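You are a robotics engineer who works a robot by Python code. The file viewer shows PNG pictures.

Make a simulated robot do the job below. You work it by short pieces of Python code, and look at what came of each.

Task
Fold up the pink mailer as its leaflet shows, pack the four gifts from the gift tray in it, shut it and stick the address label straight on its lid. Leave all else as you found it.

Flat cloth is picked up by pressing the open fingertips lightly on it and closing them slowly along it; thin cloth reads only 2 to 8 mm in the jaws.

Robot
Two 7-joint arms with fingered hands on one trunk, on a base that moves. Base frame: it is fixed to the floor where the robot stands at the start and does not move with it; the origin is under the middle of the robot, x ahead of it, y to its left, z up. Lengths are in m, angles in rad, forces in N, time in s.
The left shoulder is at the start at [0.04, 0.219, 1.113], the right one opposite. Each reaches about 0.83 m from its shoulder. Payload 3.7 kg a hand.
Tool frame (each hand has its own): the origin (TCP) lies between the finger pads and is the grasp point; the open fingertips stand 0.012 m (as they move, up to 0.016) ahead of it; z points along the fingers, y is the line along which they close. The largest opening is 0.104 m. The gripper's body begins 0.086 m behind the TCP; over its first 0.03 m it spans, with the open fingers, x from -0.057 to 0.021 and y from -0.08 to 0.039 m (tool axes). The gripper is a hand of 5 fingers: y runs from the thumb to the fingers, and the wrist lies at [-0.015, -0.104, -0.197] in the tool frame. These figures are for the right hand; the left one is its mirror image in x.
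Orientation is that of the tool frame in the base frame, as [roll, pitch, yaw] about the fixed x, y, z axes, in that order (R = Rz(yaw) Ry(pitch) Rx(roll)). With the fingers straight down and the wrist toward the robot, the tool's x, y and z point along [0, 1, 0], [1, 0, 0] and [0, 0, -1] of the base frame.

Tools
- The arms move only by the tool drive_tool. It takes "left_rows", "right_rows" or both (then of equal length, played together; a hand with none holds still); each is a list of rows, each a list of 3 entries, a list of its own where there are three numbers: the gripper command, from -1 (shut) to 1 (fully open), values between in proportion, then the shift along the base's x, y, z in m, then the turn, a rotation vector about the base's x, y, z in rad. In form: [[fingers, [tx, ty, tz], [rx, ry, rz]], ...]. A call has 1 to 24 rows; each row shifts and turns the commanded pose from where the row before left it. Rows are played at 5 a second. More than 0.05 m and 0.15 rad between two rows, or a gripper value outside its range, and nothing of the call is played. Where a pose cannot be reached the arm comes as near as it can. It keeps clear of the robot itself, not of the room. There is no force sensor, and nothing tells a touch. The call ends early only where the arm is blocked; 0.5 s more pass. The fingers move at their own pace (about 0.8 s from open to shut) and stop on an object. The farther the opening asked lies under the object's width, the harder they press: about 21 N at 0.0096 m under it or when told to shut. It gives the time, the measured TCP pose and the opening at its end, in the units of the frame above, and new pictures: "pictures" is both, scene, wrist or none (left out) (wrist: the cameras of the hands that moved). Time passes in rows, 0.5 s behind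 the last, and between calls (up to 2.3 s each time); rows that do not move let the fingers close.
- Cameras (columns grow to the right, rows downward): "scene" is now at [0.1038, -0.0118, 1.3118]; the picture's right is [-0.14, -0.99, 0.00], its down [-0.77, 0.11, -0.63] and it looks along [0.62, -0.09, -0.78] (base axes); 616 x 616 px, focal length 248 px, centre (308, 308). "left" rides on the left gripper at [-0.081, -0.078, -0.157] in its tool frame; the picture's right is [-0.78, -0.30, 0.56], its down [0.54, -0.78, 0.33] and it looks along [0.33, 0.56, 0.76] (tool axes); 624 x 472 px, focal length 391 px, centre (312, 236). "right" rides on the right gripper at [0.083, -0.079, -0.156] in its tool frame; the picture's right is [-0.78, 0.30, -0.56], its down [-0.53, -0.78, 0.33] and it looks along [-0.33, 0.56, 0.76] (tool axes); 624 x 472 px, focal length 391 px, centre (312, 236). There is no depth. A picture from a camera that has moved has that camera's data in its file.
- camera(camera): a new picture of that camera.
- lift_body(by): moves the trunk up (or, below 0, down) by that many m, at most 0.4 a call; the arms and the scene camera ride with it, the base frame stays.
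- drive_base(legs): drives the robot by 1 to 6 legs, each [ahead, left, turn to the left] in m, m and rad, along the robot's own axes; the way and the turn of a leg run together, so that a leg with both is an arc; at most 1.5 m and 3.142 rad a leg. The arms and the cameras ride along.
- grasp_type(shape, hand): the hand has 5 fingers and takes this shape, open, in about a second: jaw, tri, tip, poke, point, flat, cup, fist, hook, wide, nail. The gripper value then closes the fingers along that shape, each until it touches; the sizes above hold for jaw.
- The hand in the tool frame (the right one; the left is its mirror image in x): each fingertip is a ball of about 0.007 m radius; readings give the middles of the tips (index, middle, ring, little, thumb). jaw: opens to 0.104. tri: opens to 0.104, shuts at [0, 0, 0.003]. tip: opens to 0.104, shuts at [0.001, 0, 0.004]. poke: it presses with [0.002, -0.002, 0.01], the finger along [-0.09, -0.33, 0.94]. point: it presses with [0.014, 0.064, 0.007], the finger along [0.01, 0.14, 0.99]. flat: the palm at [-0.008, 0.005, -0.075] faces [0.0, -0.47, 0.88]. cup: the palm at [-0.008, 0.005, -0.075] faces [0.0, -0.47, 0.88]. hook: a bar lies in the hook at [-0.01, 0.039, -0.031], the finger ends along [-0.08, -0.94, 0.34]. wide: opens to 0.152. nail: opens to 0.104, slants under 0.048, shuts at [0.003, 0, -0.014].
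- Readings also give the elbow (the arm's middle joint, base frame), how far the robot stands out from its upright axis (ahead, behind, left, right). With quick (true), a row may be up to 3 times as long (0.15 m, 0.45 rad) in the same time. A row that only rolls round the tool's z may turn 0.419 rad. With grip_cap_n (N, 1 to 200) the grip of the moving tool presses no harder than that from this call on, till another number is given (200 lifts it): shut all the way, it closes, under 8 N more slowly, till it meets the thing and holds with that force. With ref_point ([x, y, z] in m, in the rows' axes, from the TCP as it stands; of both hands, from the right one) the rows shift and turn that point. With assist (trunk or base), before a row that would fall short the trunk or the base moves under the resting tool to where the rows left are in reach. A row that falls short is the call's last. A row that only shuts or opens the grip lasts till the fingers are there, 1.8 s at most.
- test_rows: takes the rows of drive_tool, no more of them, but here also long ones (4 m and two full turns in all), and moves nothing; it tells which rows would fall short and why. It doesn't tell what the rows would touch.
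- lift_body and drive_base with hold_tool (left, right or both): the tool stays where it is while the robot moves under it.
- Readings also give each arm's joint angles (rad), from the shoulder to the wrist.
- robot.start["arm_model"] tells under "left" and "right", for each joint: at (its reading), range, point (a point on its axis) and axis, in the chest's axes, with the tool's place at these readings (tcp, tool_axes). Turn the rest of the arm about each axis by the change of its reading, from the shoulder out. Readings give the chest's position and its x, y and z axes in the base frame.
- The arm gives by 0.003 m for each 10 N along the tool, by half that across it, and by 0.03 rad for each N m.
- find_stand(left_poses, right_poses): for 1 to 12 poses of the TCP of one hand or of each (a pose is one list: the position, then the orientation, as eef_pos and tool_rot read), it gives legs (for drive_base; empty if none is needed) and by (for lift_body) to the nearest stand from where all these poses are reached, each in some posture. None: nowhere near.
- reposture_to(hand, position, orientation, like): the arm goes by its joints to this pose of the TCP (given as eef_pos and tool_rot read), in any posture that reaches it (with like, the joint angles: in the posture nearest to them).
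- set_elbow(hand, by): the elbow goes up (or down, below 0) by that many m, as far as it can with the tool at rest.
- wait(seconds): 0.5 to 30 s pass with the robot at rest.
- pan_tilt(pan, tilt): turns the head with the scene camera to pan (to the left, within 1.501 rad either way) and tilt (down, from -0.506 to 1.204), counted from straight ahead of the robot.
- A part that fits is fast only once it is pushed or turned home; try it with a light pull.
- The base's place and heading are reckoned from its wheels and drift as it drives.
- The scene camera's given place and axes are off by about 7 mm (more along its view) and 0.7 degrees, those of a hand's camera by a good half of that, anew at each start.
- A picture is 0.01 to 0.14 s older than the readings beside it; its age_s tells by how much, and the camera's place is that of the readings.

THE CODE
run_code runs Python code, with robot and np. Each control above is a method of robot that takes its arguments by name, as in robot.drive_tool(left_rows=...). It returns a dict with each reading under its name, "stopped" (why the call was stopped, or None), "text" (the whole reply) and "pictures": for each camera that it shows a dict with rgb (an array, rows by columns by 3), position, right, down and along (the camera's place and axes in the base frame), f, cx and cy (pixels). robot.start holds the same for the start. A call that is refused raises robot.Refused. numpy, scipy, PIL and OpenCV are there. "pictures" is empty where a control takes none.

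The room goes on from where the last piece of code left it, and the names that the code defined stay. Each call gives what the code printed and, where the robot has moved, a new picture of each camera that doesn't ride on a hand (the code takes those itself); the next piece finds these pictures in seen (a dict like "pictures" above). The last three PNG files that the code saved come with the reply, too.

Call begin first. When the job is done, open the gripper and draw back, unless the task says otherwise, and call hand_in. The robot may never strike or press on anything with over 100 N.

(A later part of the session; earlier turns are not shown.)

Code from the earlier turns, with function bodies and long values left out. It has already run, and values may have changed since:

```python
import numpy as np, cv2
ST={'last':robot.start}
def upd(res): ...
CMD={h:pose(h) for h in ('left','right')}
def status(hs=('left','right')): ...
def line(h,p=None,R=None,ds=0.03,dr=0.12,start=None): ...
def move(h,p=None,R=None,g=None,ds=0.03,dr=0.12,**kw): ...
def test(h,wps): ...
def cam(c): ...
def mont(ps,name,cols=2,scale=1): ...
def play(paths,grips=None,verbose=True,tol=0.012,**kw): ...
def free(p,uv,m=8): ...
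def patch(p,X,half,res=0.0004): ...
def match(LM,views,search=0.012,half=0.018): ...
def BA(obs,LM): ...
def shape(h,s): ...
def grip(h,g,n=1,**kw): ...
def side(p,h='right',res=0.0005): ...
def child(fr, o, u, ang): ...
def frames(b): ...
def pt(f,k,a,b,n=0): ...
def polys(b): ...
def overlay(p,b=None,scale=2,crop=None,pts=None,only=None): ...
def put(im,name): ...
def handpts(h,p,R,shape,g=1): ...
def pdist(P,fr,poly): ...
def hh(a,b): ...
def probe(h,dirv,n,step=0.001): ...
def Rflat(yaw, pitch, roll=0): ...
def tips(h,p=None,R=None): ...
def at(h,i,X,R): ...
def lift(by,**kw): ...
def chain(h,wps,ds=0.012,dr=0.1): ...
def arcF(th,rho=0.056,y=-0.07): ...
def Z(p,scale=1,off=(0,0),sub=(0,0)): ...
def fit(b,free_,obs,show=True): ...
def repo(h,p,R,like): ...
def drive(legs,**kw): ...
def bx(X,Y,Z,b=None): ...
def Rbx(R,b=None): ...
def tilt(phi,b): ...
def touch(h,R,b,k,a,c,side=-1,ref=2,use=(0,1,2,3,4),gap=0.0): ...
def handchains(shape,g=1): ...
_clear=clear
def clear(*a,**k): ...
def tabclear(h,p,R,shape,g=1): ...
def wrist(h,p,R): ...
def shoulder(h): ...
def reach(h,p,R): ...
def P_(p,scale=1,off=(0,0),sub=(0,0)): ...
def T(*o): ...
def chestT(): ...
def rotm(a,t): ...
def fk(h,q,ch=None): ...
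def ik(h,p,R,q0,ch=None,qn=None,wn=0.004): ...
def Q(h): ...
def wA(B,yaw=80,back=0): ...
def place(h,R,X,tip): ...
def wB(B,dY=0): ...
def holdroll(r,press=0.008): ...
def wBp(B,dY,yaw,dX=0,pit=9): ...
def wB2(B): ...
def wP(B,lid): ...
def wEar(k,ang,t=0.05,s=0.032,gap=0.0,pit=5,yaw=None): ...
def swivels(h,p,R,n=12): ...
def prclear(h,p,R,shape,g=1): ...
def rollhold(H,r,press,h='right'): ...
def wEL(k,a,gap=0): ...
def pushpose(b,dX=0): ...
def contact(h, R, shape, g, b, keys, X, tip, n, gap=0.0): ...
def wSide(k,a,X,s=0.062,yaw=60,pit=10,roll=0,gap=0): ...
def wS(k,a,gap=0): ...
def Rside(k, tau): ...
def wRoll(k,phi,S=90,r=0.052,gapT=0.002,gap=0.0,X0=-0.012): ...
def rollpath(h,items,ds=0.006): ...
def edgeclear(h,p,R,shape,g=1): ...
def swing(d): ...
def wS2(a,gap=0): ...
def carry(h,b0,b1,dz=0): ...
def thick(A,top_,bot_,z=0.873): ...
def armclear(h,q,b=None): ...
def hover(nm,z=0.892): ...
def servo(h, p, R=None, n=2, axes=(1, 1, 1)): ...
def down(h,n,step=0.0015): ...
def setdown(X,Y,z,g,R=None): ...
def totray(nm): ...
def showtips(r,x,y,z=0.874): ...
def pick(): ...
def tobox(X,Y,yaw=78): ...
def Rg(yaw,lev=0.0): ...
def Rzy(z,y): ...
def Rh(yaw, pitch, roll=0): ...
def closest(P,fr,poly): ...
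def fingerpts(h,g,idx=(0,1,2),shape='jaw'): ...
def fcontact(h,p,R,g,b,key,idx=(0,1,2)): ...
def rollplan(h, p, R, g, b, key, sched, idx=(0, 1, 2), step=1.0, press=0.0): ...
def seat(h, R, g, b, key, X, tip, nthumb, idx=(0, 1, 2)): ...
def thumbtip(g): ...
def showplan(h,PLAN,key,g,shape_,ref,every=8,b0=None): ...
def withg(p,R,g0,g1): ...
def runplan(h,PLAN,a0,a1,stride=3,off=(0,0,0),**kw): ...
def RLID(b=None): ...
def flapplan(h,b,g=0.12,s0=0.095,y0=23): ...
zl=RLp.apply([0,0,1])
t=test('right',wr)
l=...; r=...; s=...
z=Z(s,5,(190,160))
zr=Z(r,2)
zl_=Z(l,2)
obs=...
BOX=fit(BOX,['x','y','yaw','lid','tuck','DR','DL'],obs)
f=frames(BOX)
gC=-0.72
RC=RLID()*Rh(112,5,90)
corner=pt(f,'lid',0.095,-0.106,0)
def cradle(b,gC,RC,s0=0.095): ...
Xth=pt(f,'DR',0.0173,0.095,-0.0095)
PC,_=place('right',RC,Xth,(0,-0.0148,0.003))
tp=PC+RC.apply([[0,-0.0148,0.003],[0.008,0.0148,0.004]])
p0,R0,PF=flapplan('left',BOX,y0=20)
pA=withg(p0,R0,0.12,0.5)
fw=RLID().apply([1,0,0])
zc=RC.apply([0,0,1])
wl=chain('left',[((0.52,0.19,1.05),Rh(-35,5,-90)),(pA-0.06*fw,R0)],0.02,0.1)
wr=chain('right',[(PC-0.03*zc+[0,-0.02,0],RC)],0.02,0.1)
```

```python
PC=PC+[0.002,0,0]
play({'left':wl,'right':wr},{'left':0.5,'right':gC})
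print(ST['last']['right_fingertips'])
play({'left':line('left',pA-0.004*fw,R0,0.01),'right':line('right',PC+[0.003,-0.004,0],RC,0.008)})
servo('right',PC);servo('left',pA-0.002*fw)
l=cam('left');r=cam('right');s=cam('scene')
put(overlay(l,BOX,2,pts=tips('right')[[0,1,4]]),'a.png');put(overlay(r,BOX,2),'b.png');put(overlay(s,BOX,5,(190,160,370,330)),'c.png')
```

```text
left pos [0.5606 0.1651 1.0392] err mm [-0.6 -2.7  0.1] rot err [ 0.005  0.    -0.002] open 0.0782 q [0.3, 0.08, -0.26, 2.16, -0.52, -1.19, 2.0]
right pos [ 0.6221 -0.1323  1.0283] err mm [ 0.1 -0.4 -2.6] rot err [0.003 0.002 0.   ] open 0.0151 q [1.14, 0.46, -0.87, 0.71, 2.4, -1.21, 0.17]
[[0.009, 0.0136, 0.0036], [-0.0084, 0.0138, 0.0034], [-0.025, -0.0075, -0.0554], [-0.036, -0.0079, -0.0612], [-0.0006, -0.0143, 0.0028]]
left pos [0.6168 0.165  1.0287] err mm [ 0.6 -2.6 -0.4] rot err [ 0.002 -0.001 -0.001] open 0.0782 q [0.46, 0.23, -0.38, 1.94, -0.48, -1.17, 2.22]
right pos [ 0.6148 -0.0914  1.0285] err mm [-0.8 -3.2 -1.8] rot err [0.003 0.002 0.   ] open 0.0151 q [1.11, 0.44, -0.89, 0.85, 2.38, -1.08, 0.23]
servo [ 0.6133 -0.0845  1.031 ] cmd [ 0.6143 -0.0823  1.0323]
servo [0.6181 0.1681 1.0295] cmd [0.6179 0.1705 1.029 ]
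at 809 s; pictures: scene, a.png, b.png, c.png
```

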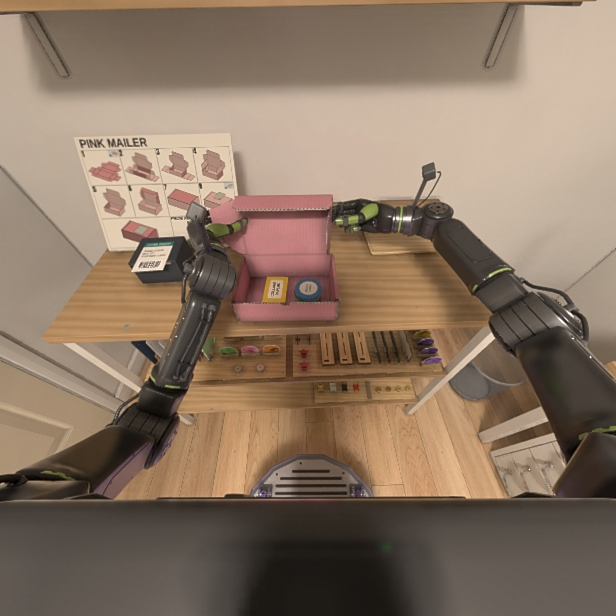

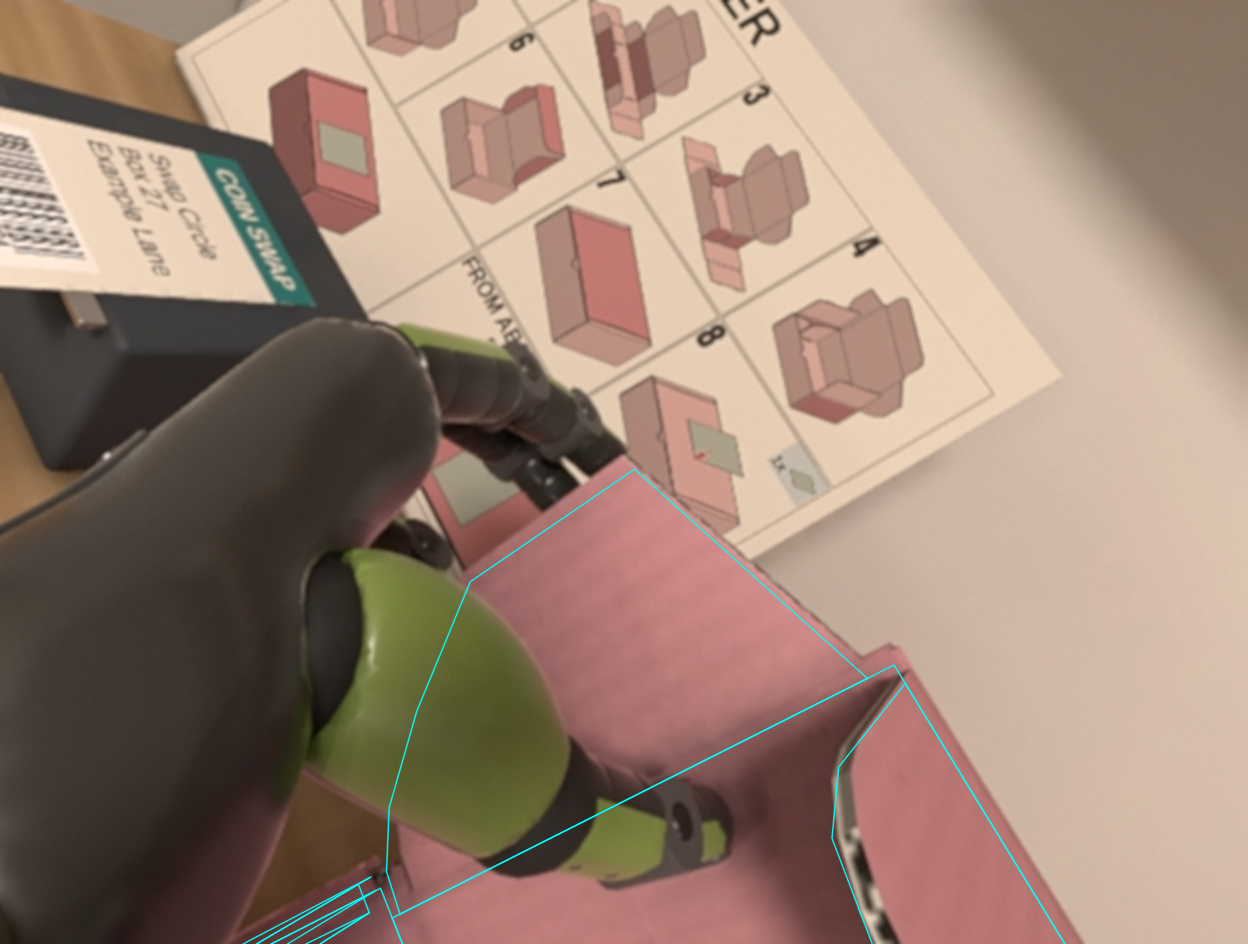

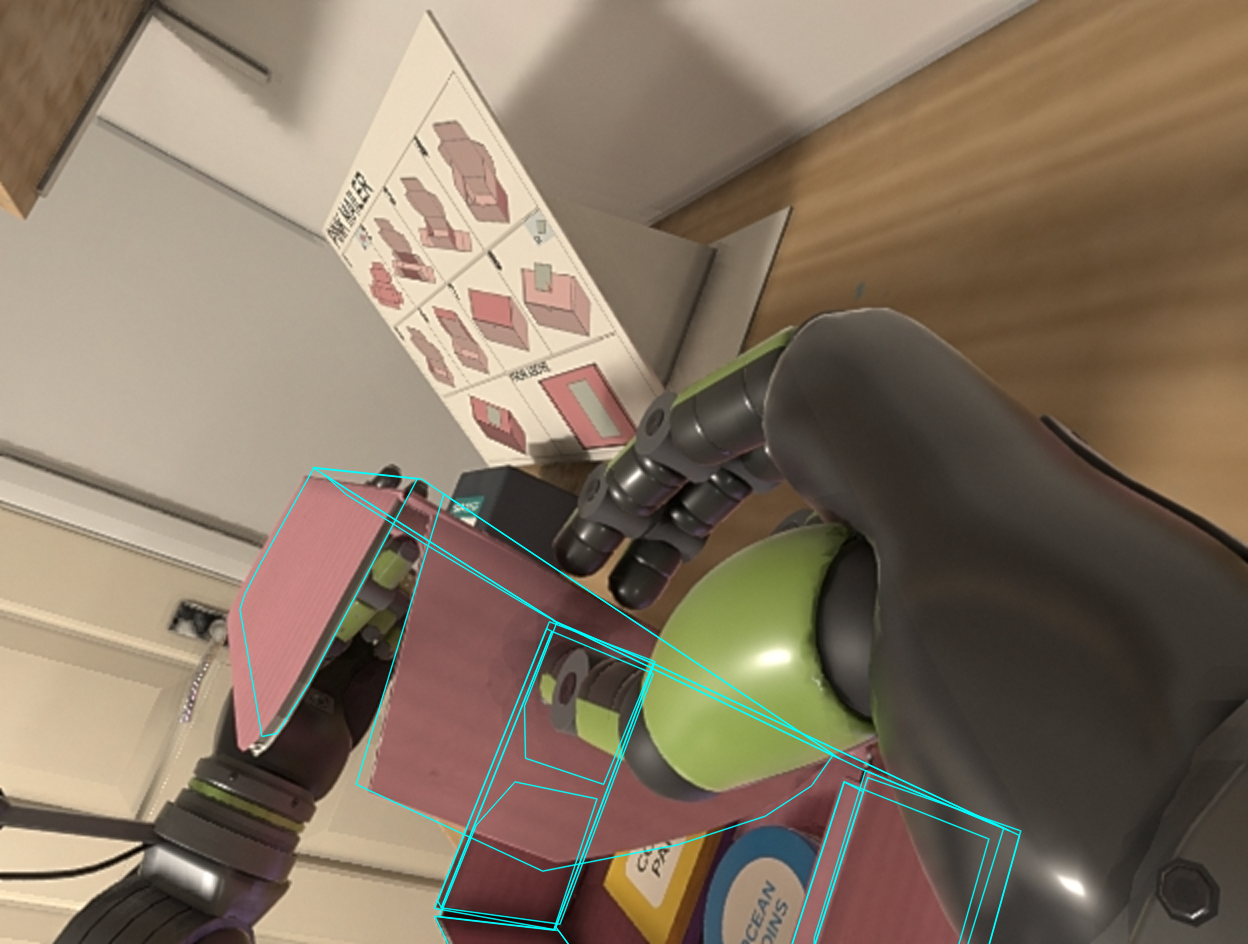

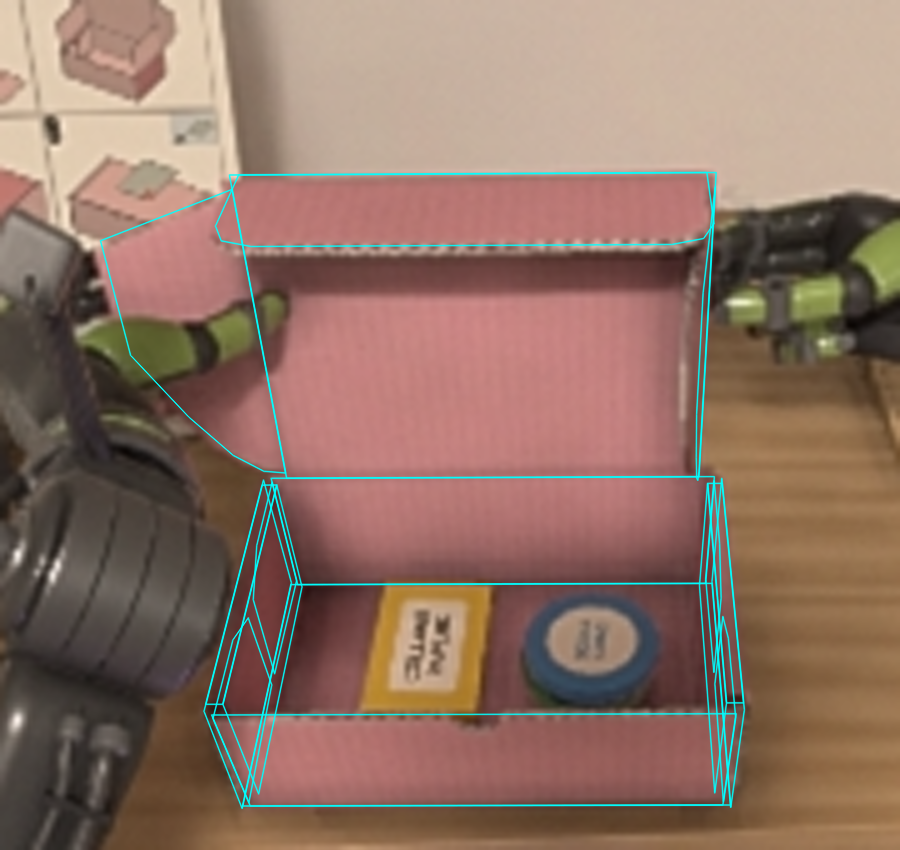

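```python
move('right',CMD['right'][0]+[-0.001,0.003,0],verbose=False)
play(*rollpath('left',[(p0+[0,0.001,0],R0,0.12)],0.003))
l0=cam('left')
runplan('left',PF,-1,22,3);l1=cam('left')
runplan('left',PF,22,45,3);l2=cam('left');s=cam('scene');r=cam('right');status(('right',))
mont([overlay(l0,BOX,1),overlay(l1,dict(BOX,DL=22),1),overlay(l2,dict(BOX,DL=45),1),overlay(r,dict(BOX,DL=45),1)],'b.png',2);put(overlay(s,dict(BOX,DL=45),5,(190,160,370,330)),'c.png')
```

```text
left pos [0.6177 0.1586 1.0305] err mm [ 0.9 -0.7  1.5] rot err [ 0.003  0.003 -0.001] open 0.0373 q [0.46, 0.21, -0.39, 1.93, -0.5, -1.18, 2.22]
left pos [0.6065 0.1547 1.0322] err mm [ 1.3 -1.8  1.1] rot err [-0.002 -0.001 -0.002] open 0.0579 q [0.6, 0.17, -0.64, 1.81, -0.82, -1.56, 2.44]
left pos [0.5959 0.1463 1.0322] err mm [ 0.8 -3.3 -0.8] rot err [-0.     0.004  0.002] open 0.0569 q [0.71, -0.01, -0.71, 1.52, -1.1, -1.83, 2.52]
right pos [ 0.6122 -0.0811  1.0293] err mm [-1.1 -1.8 -3. ] rot err [ 0.004  0.003 -0.001] open 0.0153 q [1.1, 0.44, -0.89, 0.88, 2.37, -1.05, 0.25]
at 815 s; pictures: scene, b.png, c.png
```

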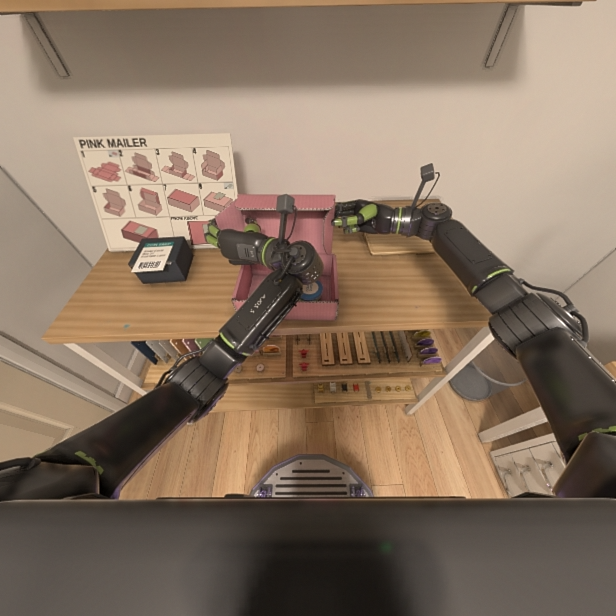

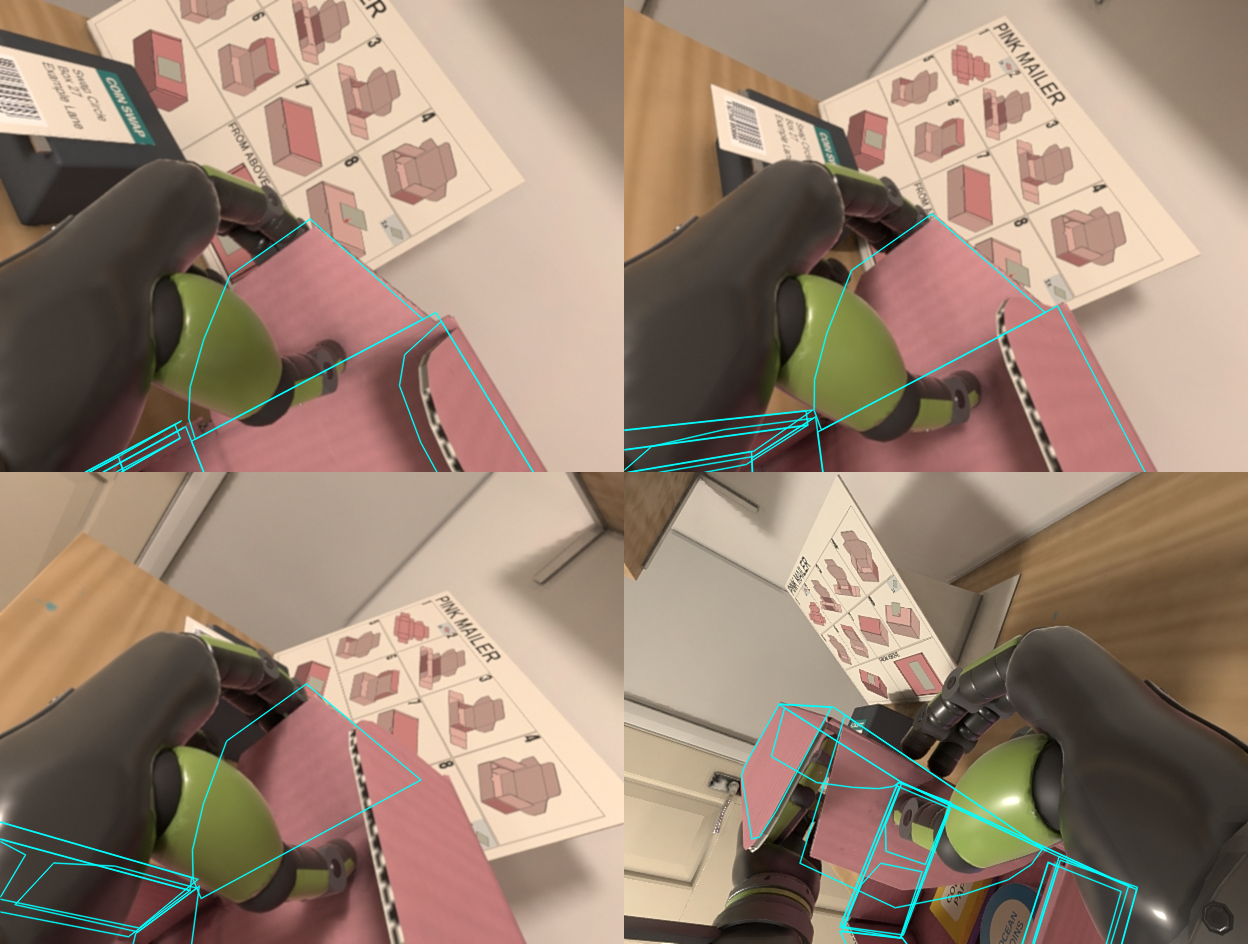

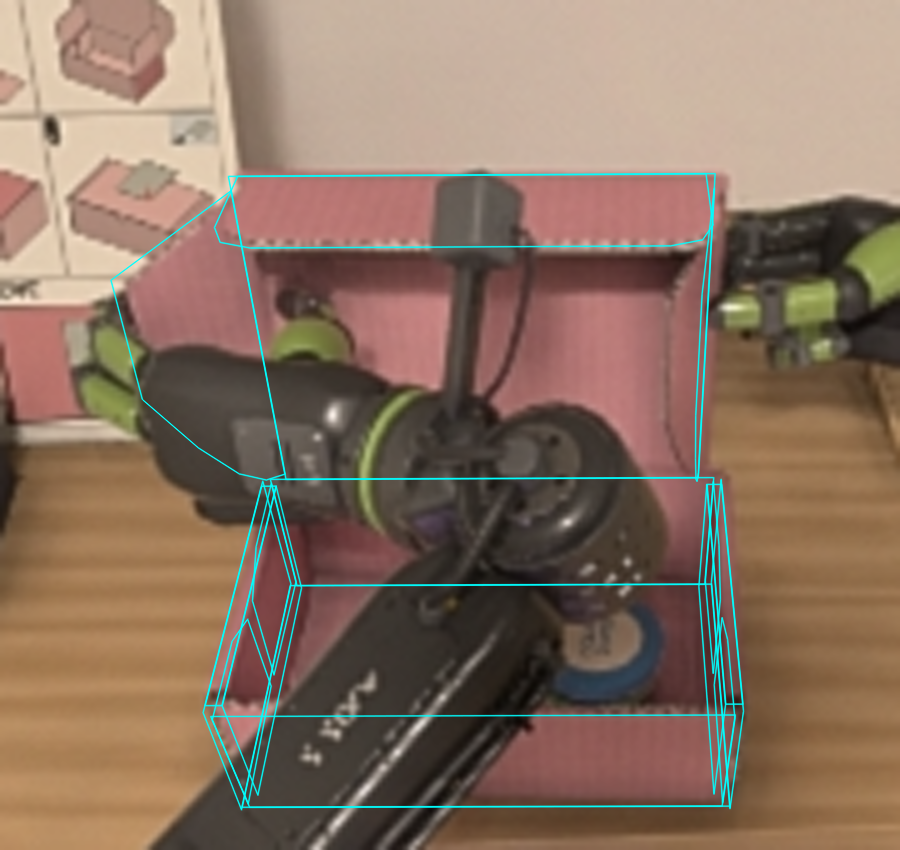

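```python
off=np.array([0,-0.005,0])
runplan('left',PF,45,75,3,off=off*0.6);l0=cam('left')
runplan('left',PF,75,100,3,off=off);l1=cam('left')
runplan('left',PF,100,125,3,off=off);l2=cam('left');s=cam('scene');r=cam('right');status(('right',))
b=dict(BOX,y=BOX['y']-0.006)
mont([overlay(l0,dict(b,DL=75),1),overlay(l1,dict(b,DL=100),1),overlay(l2,dict(b,DL=125),1),overlay(r,dict(b,DL=125),1)],'b.png',2);put(overlay(s,dict(b,DL=125),5,(190,160,370,330)),'c.png')
```

```text
left pos [0.5705 0.1125 1.0372] err mm [ 0.3 -2.2 -0.3] rot err [-0.     0.007 -0.   ] open 0.0574 q [0.61, 0.03, -0.74, 1.79, -1.01, -1.75, 2.41]
left pos [0.562  0.0919 1.0393] err mm [ 1.1 -2.4  0.2] rot err [ 0.004 -0.001 -0.001] open 0.057 q [0.54, 0.12, -0.73, 1.98, -0.82, -1.59, 2.37]
left pos [0.5618 0.0778 1.0394] err mm [-0.3 -2.3  0.5] rot err [0.004 0.004 0.003] open 0.0572 q [0.56, 0.24, -0.75, 2.05, -0.62, -1.52, 2.41]
right pos [ 0.6122 -0.0814  1.0295] err mm [-1.  -2.1 -2.8] rot err [ 0.004  0.003 -0.003] open 0.014 q [1.1, 0.44, -0.89, 0.88, 2.37, -1.06, 0.25]
at 823 s; pictures: scene, b.png, c.png
```

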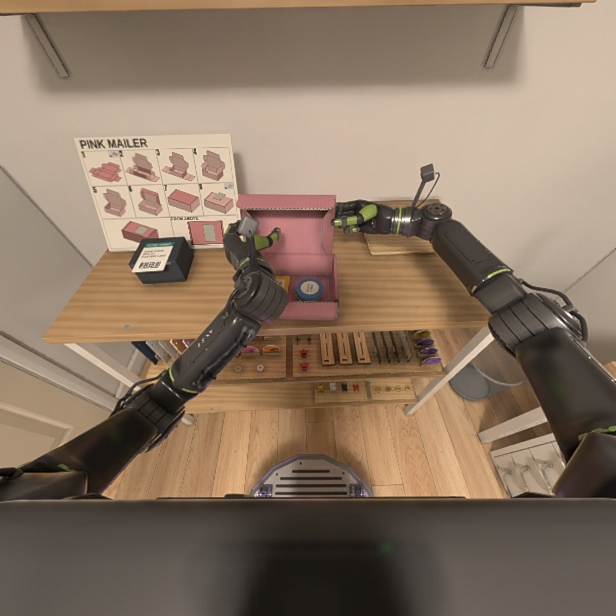

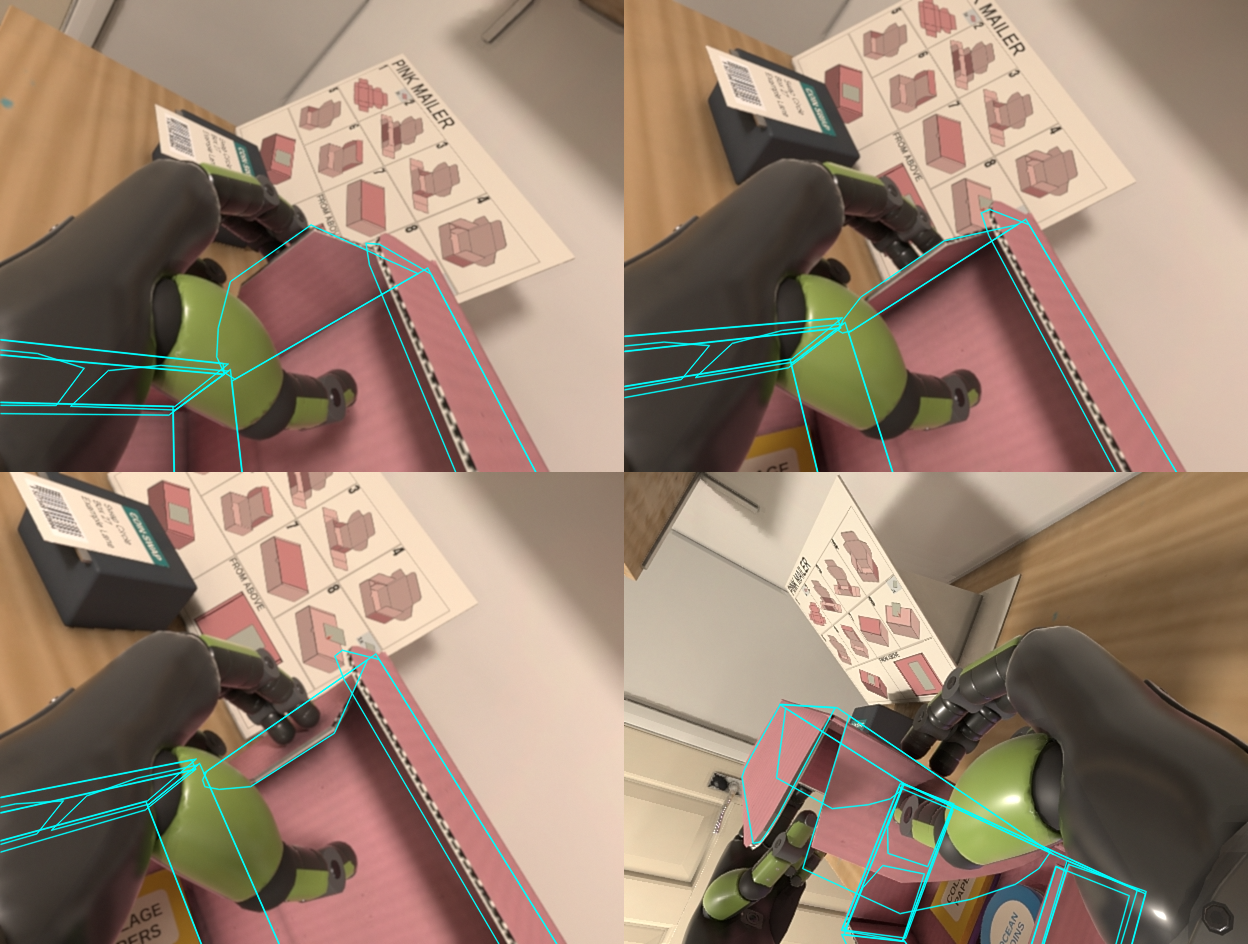

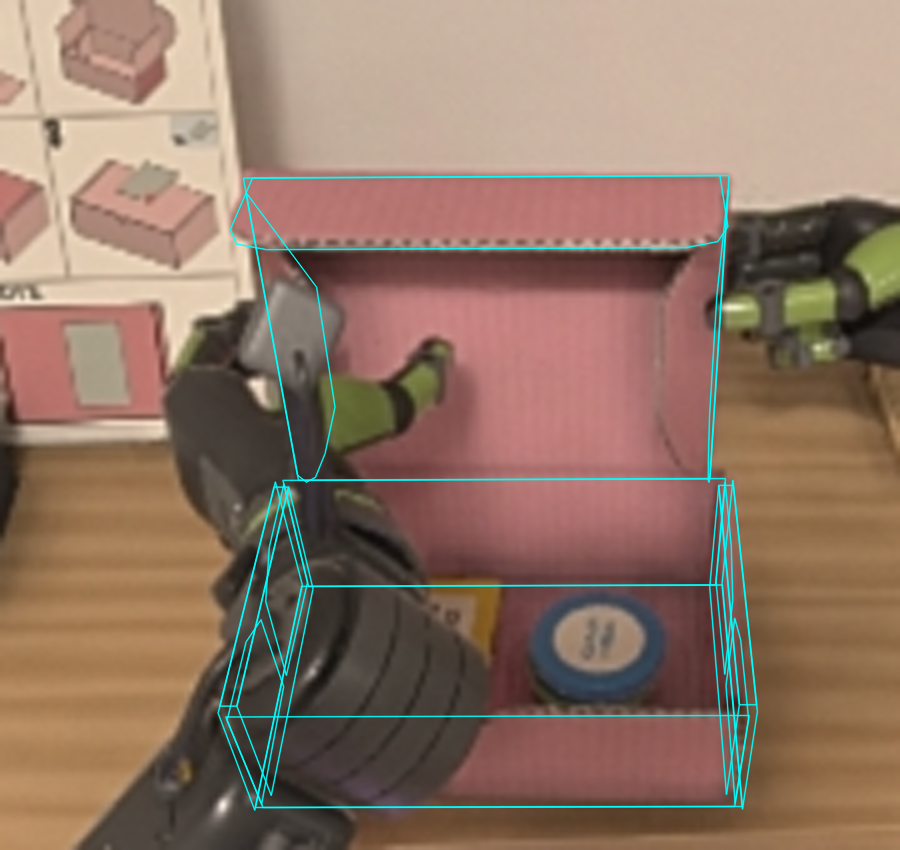

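```python
runplan('left',PF,125,139,3,off=off+[-0.002,-0.002,0]);l1=cam('left')
E=[e for e in PF if 78<=e['a']<=139][::-1][::5]
play({'left':[(e['p']+off*(0.8+(e['a']-78)/100)+e['n']*0.001,e['R']) for e in E]})
play({'left':line('left',CMD['left'][0]+[-0.05,0.008,0],None,0.012),'right':line('right',CMD['right'][0]+[0.0,-0.05,0],None,0.012)})
upd(robot.wait(seconds=2));l=cam('left');s=cam('scene');r=cam('right')
put(overlay(l,b,2),'a.png');put(overlay(s,None,5,(190,160,370,330)),'c.png');put(overlay(r,None,2),'b.png')
```

```text
left pos [0.566  0.0699 1.0379] err mm [ 1.6 -2.1 -0.2] rot err [0.002 0.004 0.   ] open 0.0572 q [0.56, 0.25, -0.74, 2.05, -0.57, -1.46, 2.41]
left pos [0.5691 0.1101 1.0382] err mm [ 1.  -1.3  0.4] rot err [0.003 0.    0.004] open 0.0573 q [0.63, 0.09, -0.79, 1.82, -0.94, -1.76, 2.45]
left pos [0.5206 0.1178 1.0385] err mm [ 2.5 -1.6  0.7] rot err [0.003 0.    0.004] open 0.0573 q [0.55, 0.13, -0.83, 2.01, -1.0, -1.85, 2.39]
right pos [ 0.6123 -0.1308  1.0311] err mm [-0.9 -1.5 -1.2] rot err [ 0.005  0.004 -0.002] open 0.0135 q [1.1, 0.49, -0.85, 0.82, 2.38, -1.17, 0.22]
at 832 s; pictures: scene, a.png, c.png, b.png
```

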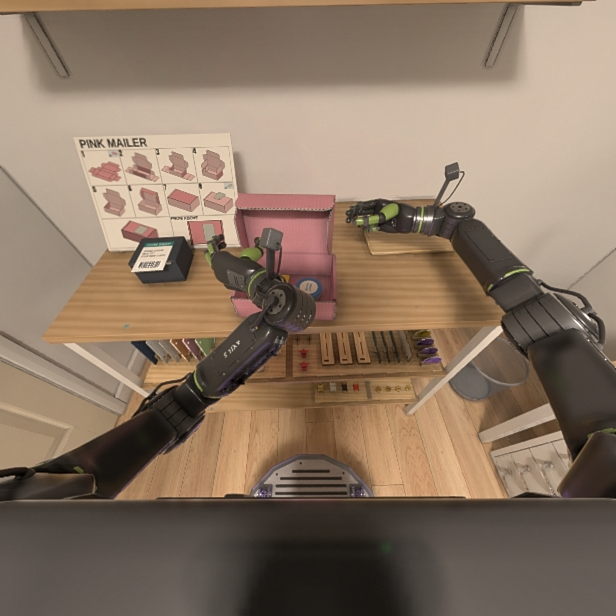

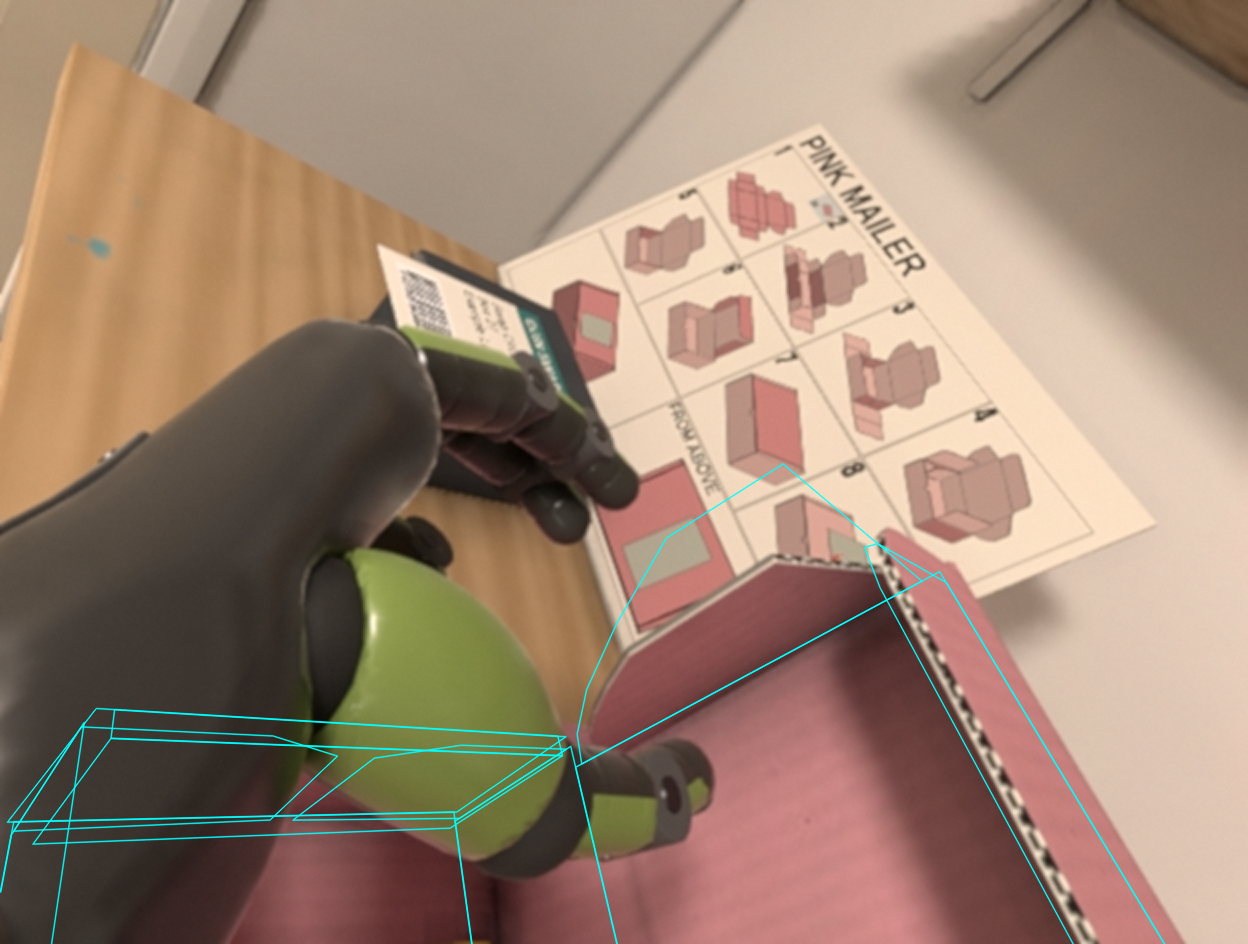

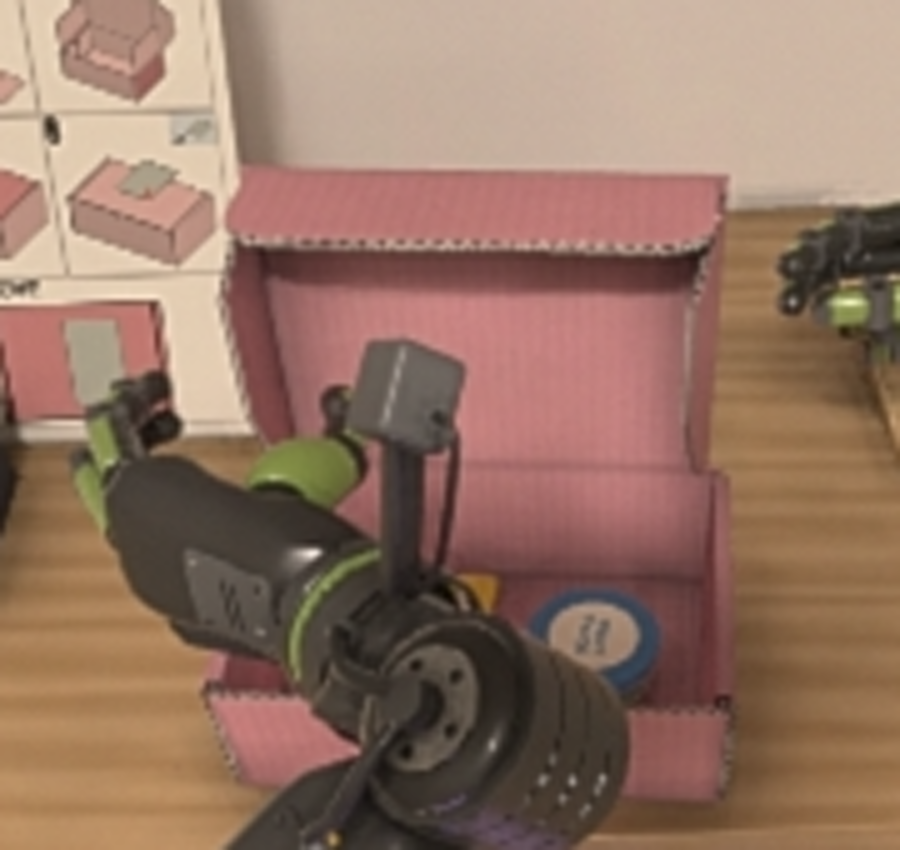

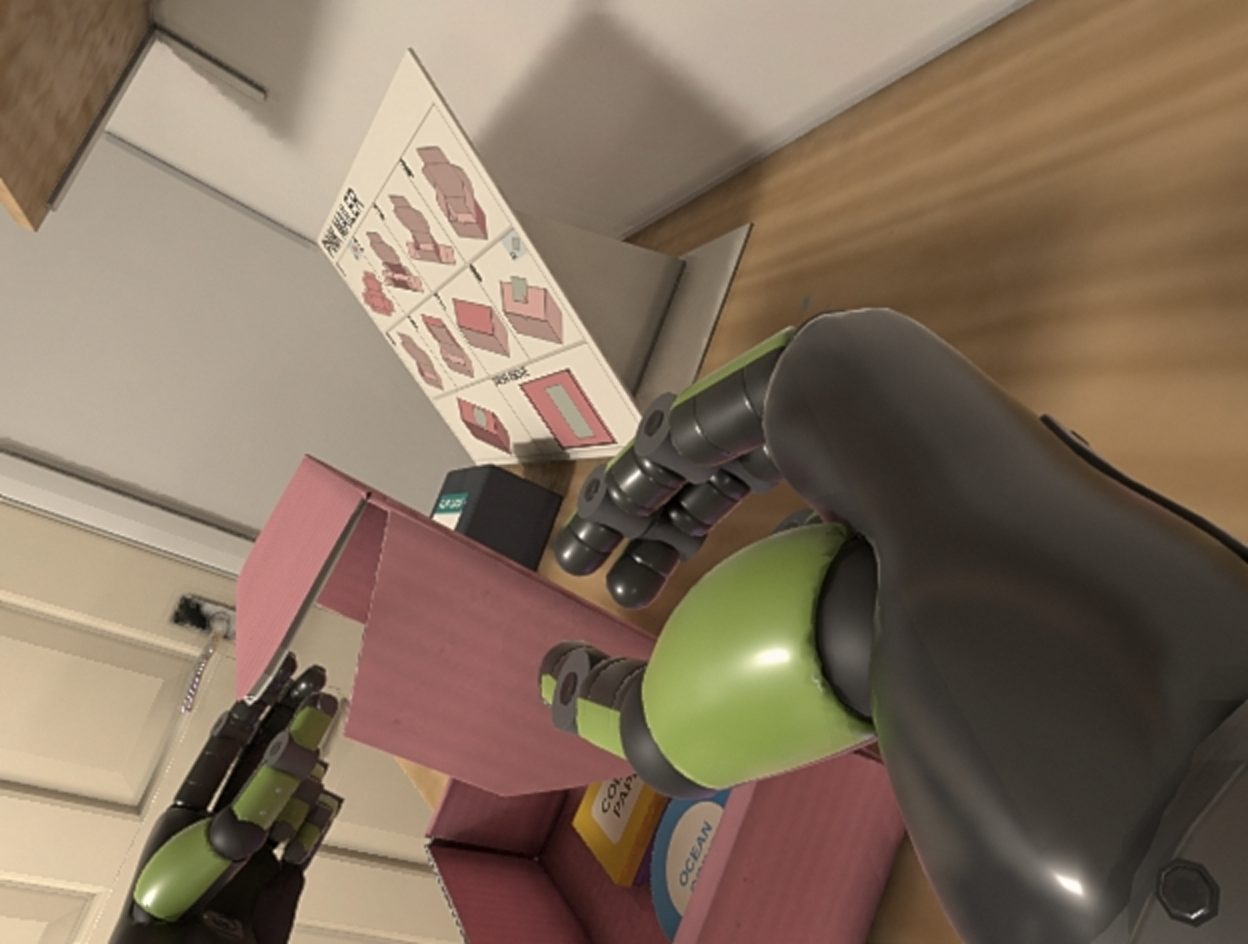

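```python
z=Z(s,5,(190,160));zr=Z(r,2);zl_=Z(l,2)
obs=[z('F',.073,-.114,209,695),z('F',.073,.114,728,712),z('F',0,-.114,243,785),z('F',0,.114,722,798),z('lid',.148,.106,243,169),z('lid',.148,-.106,727,179),z('DL',.064,-.12,222,285),z('DR',.064,.12,695,290),
zl_('DL',.064,-.12,773,561),zl_('DL',.064,-.066,624,658),zl_('lid',.148,.106,946,570),zl_('tuck',.05,.102,884,535),zr('lid',.148,.106,307,460),zr('lid',.148,-.106,368,499),zr('DR',.064,.12,347,735),zr('DR',.064,.066,502,795),zr('DL',.064,-.12,318,603),zr('base',.076,.108,535,858),zr('tuck',.0665,-.084,250,700)]
BOX=fit(dict(BOX,DL=95),['x','y','yaw','lid','tuck','DR','DL','B'],obs)
put(overlay(l,BOX,2),'a.png');put(overlay(s,BOX,5,(190,160,370,330)),'c.png');put(overlay(r,BOX,2),'b.png')
```

```text
{'x': 0.5219, 'y': 0.0259, 'yaw': -2.8, 'lid': 3.0, 'tuck': 92.3, 'DR': 101.0, 'DL': 91.8, 'B': 81.4} res [  0.9   0.9   1.3   2.3   0.4   0.6   2.5   3.2   2.    0.4   0.4   2.6
   0.8   4.9   2.5   0.5  13.7 120.    1.8]
at 832 s; pictures: a.png, c.png, b.png
```

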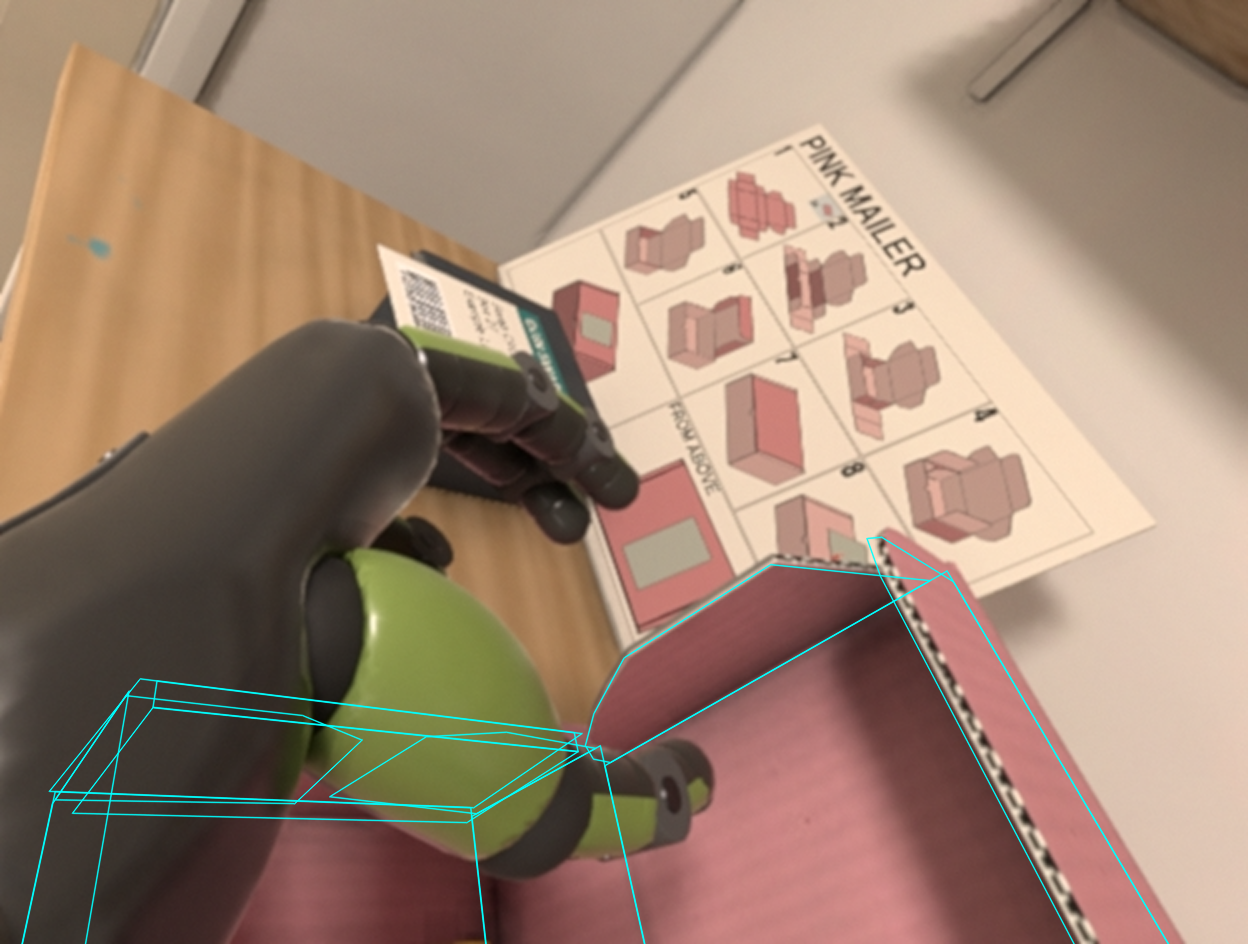

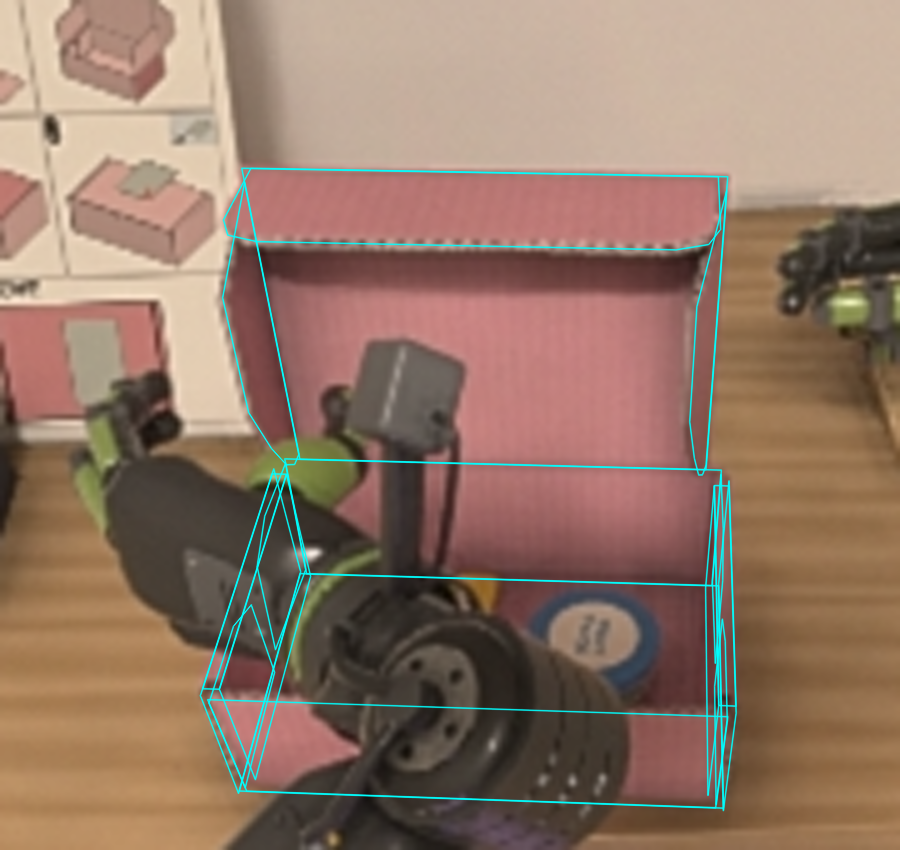

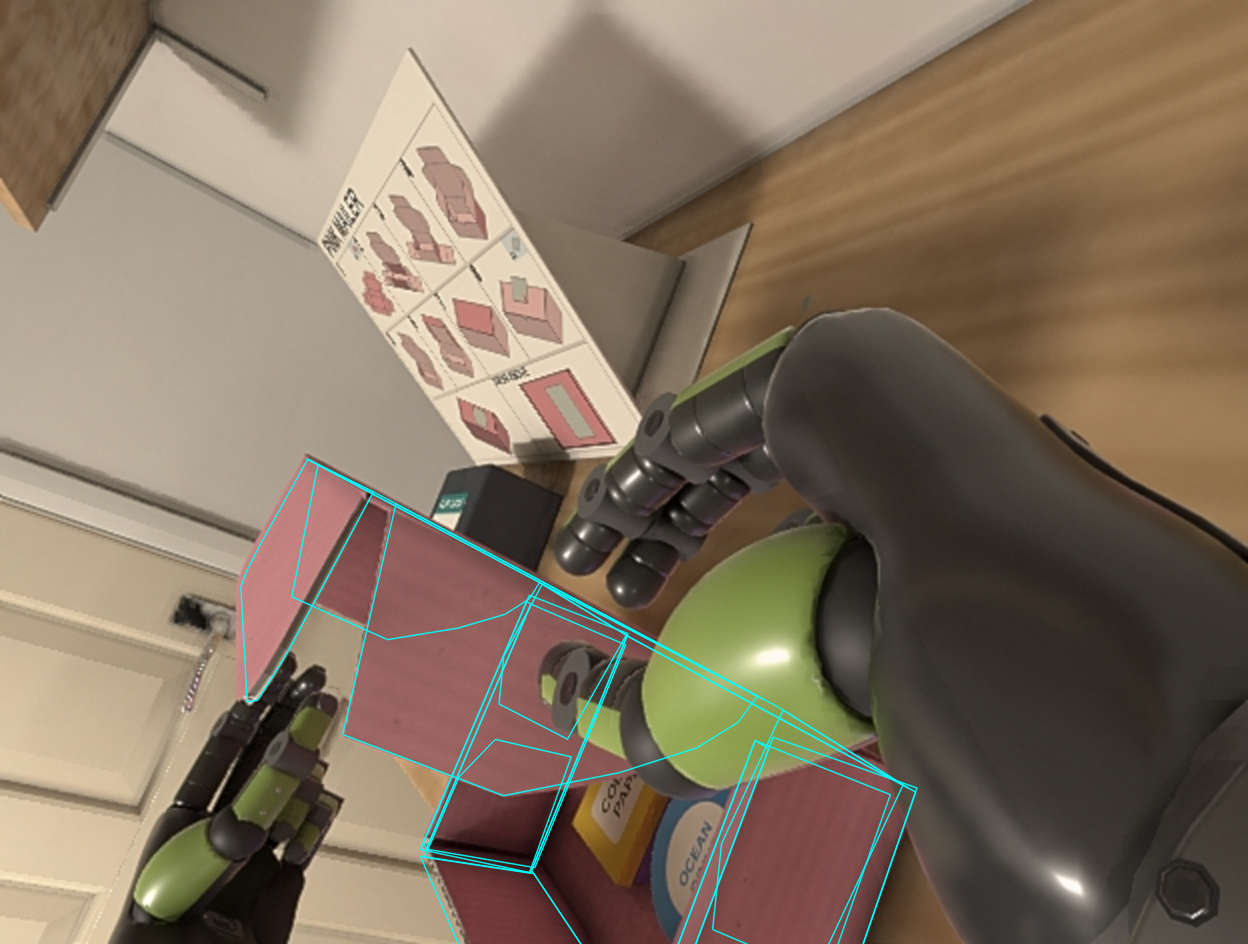

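```python
CAMT={'left':(np.array([-0.081,-0.078,-0.157]),np.array([[-0.78,-0.30,0.56],[0.54,-0.78,0.33],[0.33,0.56,0.76]])),'right':(np.array([0.083,-0.079,-0.156]),np.array([[-0.78,0.30,-0.56],[-0.53,-0.78,0.33],[-0.33,0.56,0.76]]))}
def lookp(h,R,X,uv,d):
    c,A=CAMT[h];v=A.T@np.array([(uv[0]-312)/391,(uv[1]-236)/391,1]);v/=np.linalg.norm(v)
    return np.array(X)-R.apply(c+d*v)
for yaw,pitch in ((-100,25),(-90,30),(-80,30),(-100,40)):
  for uv in ((470,300),(500,250)):
    R=Rbx(Rh(yaw,pitch,-90));P=lookp('left',R,bx(-0.02,0.05,0.09),uv,0.36)
    print(yaw,pitch,uv,np.round(P,3),'cam',np.round(P+R.apply(CAMT['left'][0]),3),reach('left',P,R),prclear('left',P,R,'tri',0),clear('left',P,R,'tri',0,BOX,0.06))
```

```text
-100 25 (470, 300) [0.522 0.266 0.989] cam [0.47  0.389 1.129] 0.52 11.4 {}
-100 25 (500, 250) [0.503 0.283 0.948] cam [0.451 0.406 1.088] 0.523 -12.0 {}
-90 30 (470, 300) [0.489 0.263 1.006] cam [0.416 0.362 1.154] 0.446 35.2 {}
-90 30 (500, 250) [0.467 0.28  0.966] cam [0.394 0.379 1.114] 0.446 22.6 {}
-80 30 (470, 300) [0.457 0.257 1.006] cam [0.368 0.342 1.154] 0.382 61.7 {}
-80 30 (500, 250) [0.432 0.27  0.966] cam [0.343 0.355 1.114] 0.38 56.1 {}
-100 40 (470, 300) [0.519 0.251 1.037] cam [0.458 0.335 1.2  ] 0.483 73.6 {}
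-100 40 (500, 250) [0.501 0.278 1.   ] cam [0.44  0.362 1.163] 0.484 37.2 {}
at 832 s; pictures: none, as the robot has not moved
```

```python
BOX['B']=86;BOX['lid']=-3.5
RL=Rbx(Rh(-90,25,-90));PL=np.array([0.495,0.265,1.015])
wl=chain('left',[((0.48,0.17,1.05),Rh(-30,12,-90)),(PL,RL)],0.02,0.12)
print([clear('left',p,R,'tri',0.12,BOX,0.02) for p,R in wl[::2]],min(prclear('left',p,R,'tri',0.12) for p,R in wl),[reach('left',*x) for x in wl[::3]])
R1=Rbx(Rh(0,92))
wr=chain('right',[((0.58,-0.20,1.10),Rh(90,45,90)),((0.56,-0.16,1.14),Rbx(Rh(45,90))),(bx(0.05,0.008,0.275),R1)],0.025,0.12)
print([clear('right',p,R,'tri',-0.7,BOX,0.02) for p,R in wr[::2]],[reach('right',*x) for x in wr[::3]],len(wr))
t1=test('left',wl);t2=test('right',wr[:24])
```

```text
[{}, {}, {}, {}, {}, {}, {}, {}] 38.1 [0.327, 0.252, 0.254, 0.316, 0.399]
[{}, {}, {}, {}, {}, {}, {}, {}, {}, {}, {}, {}, {}] [0.562, 0.515, 0.473, 0.47, 0.484, 0.492, 0.49, 0.506, 0.548] 25
every row is in reach
left fingertips at the last pose, as now bent (base frame): [[0.605, -0.005, 1.021], [0.604, 0.002, 1.006], [0.557, 0.059, 1.016], [0.555, 0.07, 1.008], [0.532, -0.006, 1.014]]
every row is in reach
right fingertips at the last pose, as now bent (base frame): [[0.687, -0.235, 1.132], [0.69, -0.252, 1.132], [0.673, -0.272, 1.192], [0.674, -0.283, 1.199], [0.659, -0.249, 1.134]]
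at 832 s; pictures: scene
```

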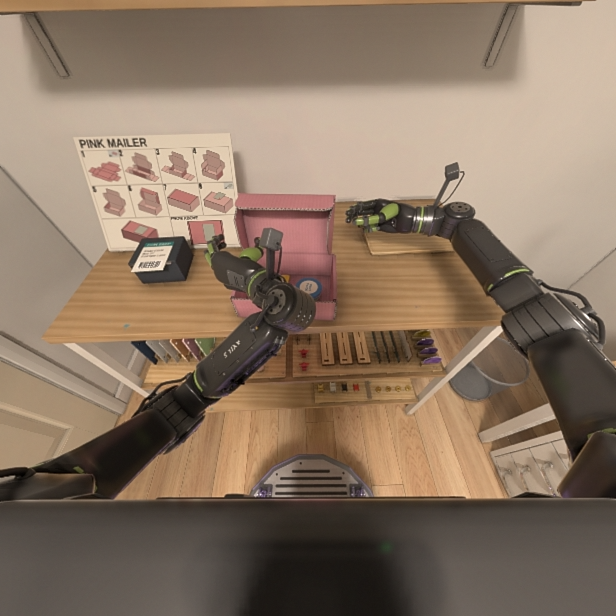

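```python
play({'left':wl});play({'right':wr})
shape('right','jaw')
l=cam('left');s=cam('scene');r=cam('right')
put(overlay(l,BOX,2),'a.png');put(overlay(s,BOX,5,(190,160,370,330)),'c.png');put(overlay(r,BOX,2),'b.png')
```

```text
left pos [0.496  0.2638 1.0153] err mm [ 1.  -1.2  0.3] rot err [ 0.002 -0.002  0.001] open 0.0573 q [0.55, 1.23, -0.49, 1.6, 2.29, -0.85, 0.18]
right pos [0.5703 0.0291 1.1372] err mm [-2.  -2.3 -0.8] rot err [0.    0.002 0.002] open 0.0135 q [1.92, 0.02, -1.48, 1.1, 1.28, -1.55, 1.12]
jaw 0.0988 [[0.005, 0.0571, 0.0027], [-0.0105, 0.0569, 0.005], [-0.0273, 0.0516, 0.0015], [-0.043, 0.0455, -0.0146], [-0.0002, -0.0594, 0.0018]] [0.5699 0.0293 1.1373]
at 845 s; pictures: scene, a.png, c.png, b.png
```

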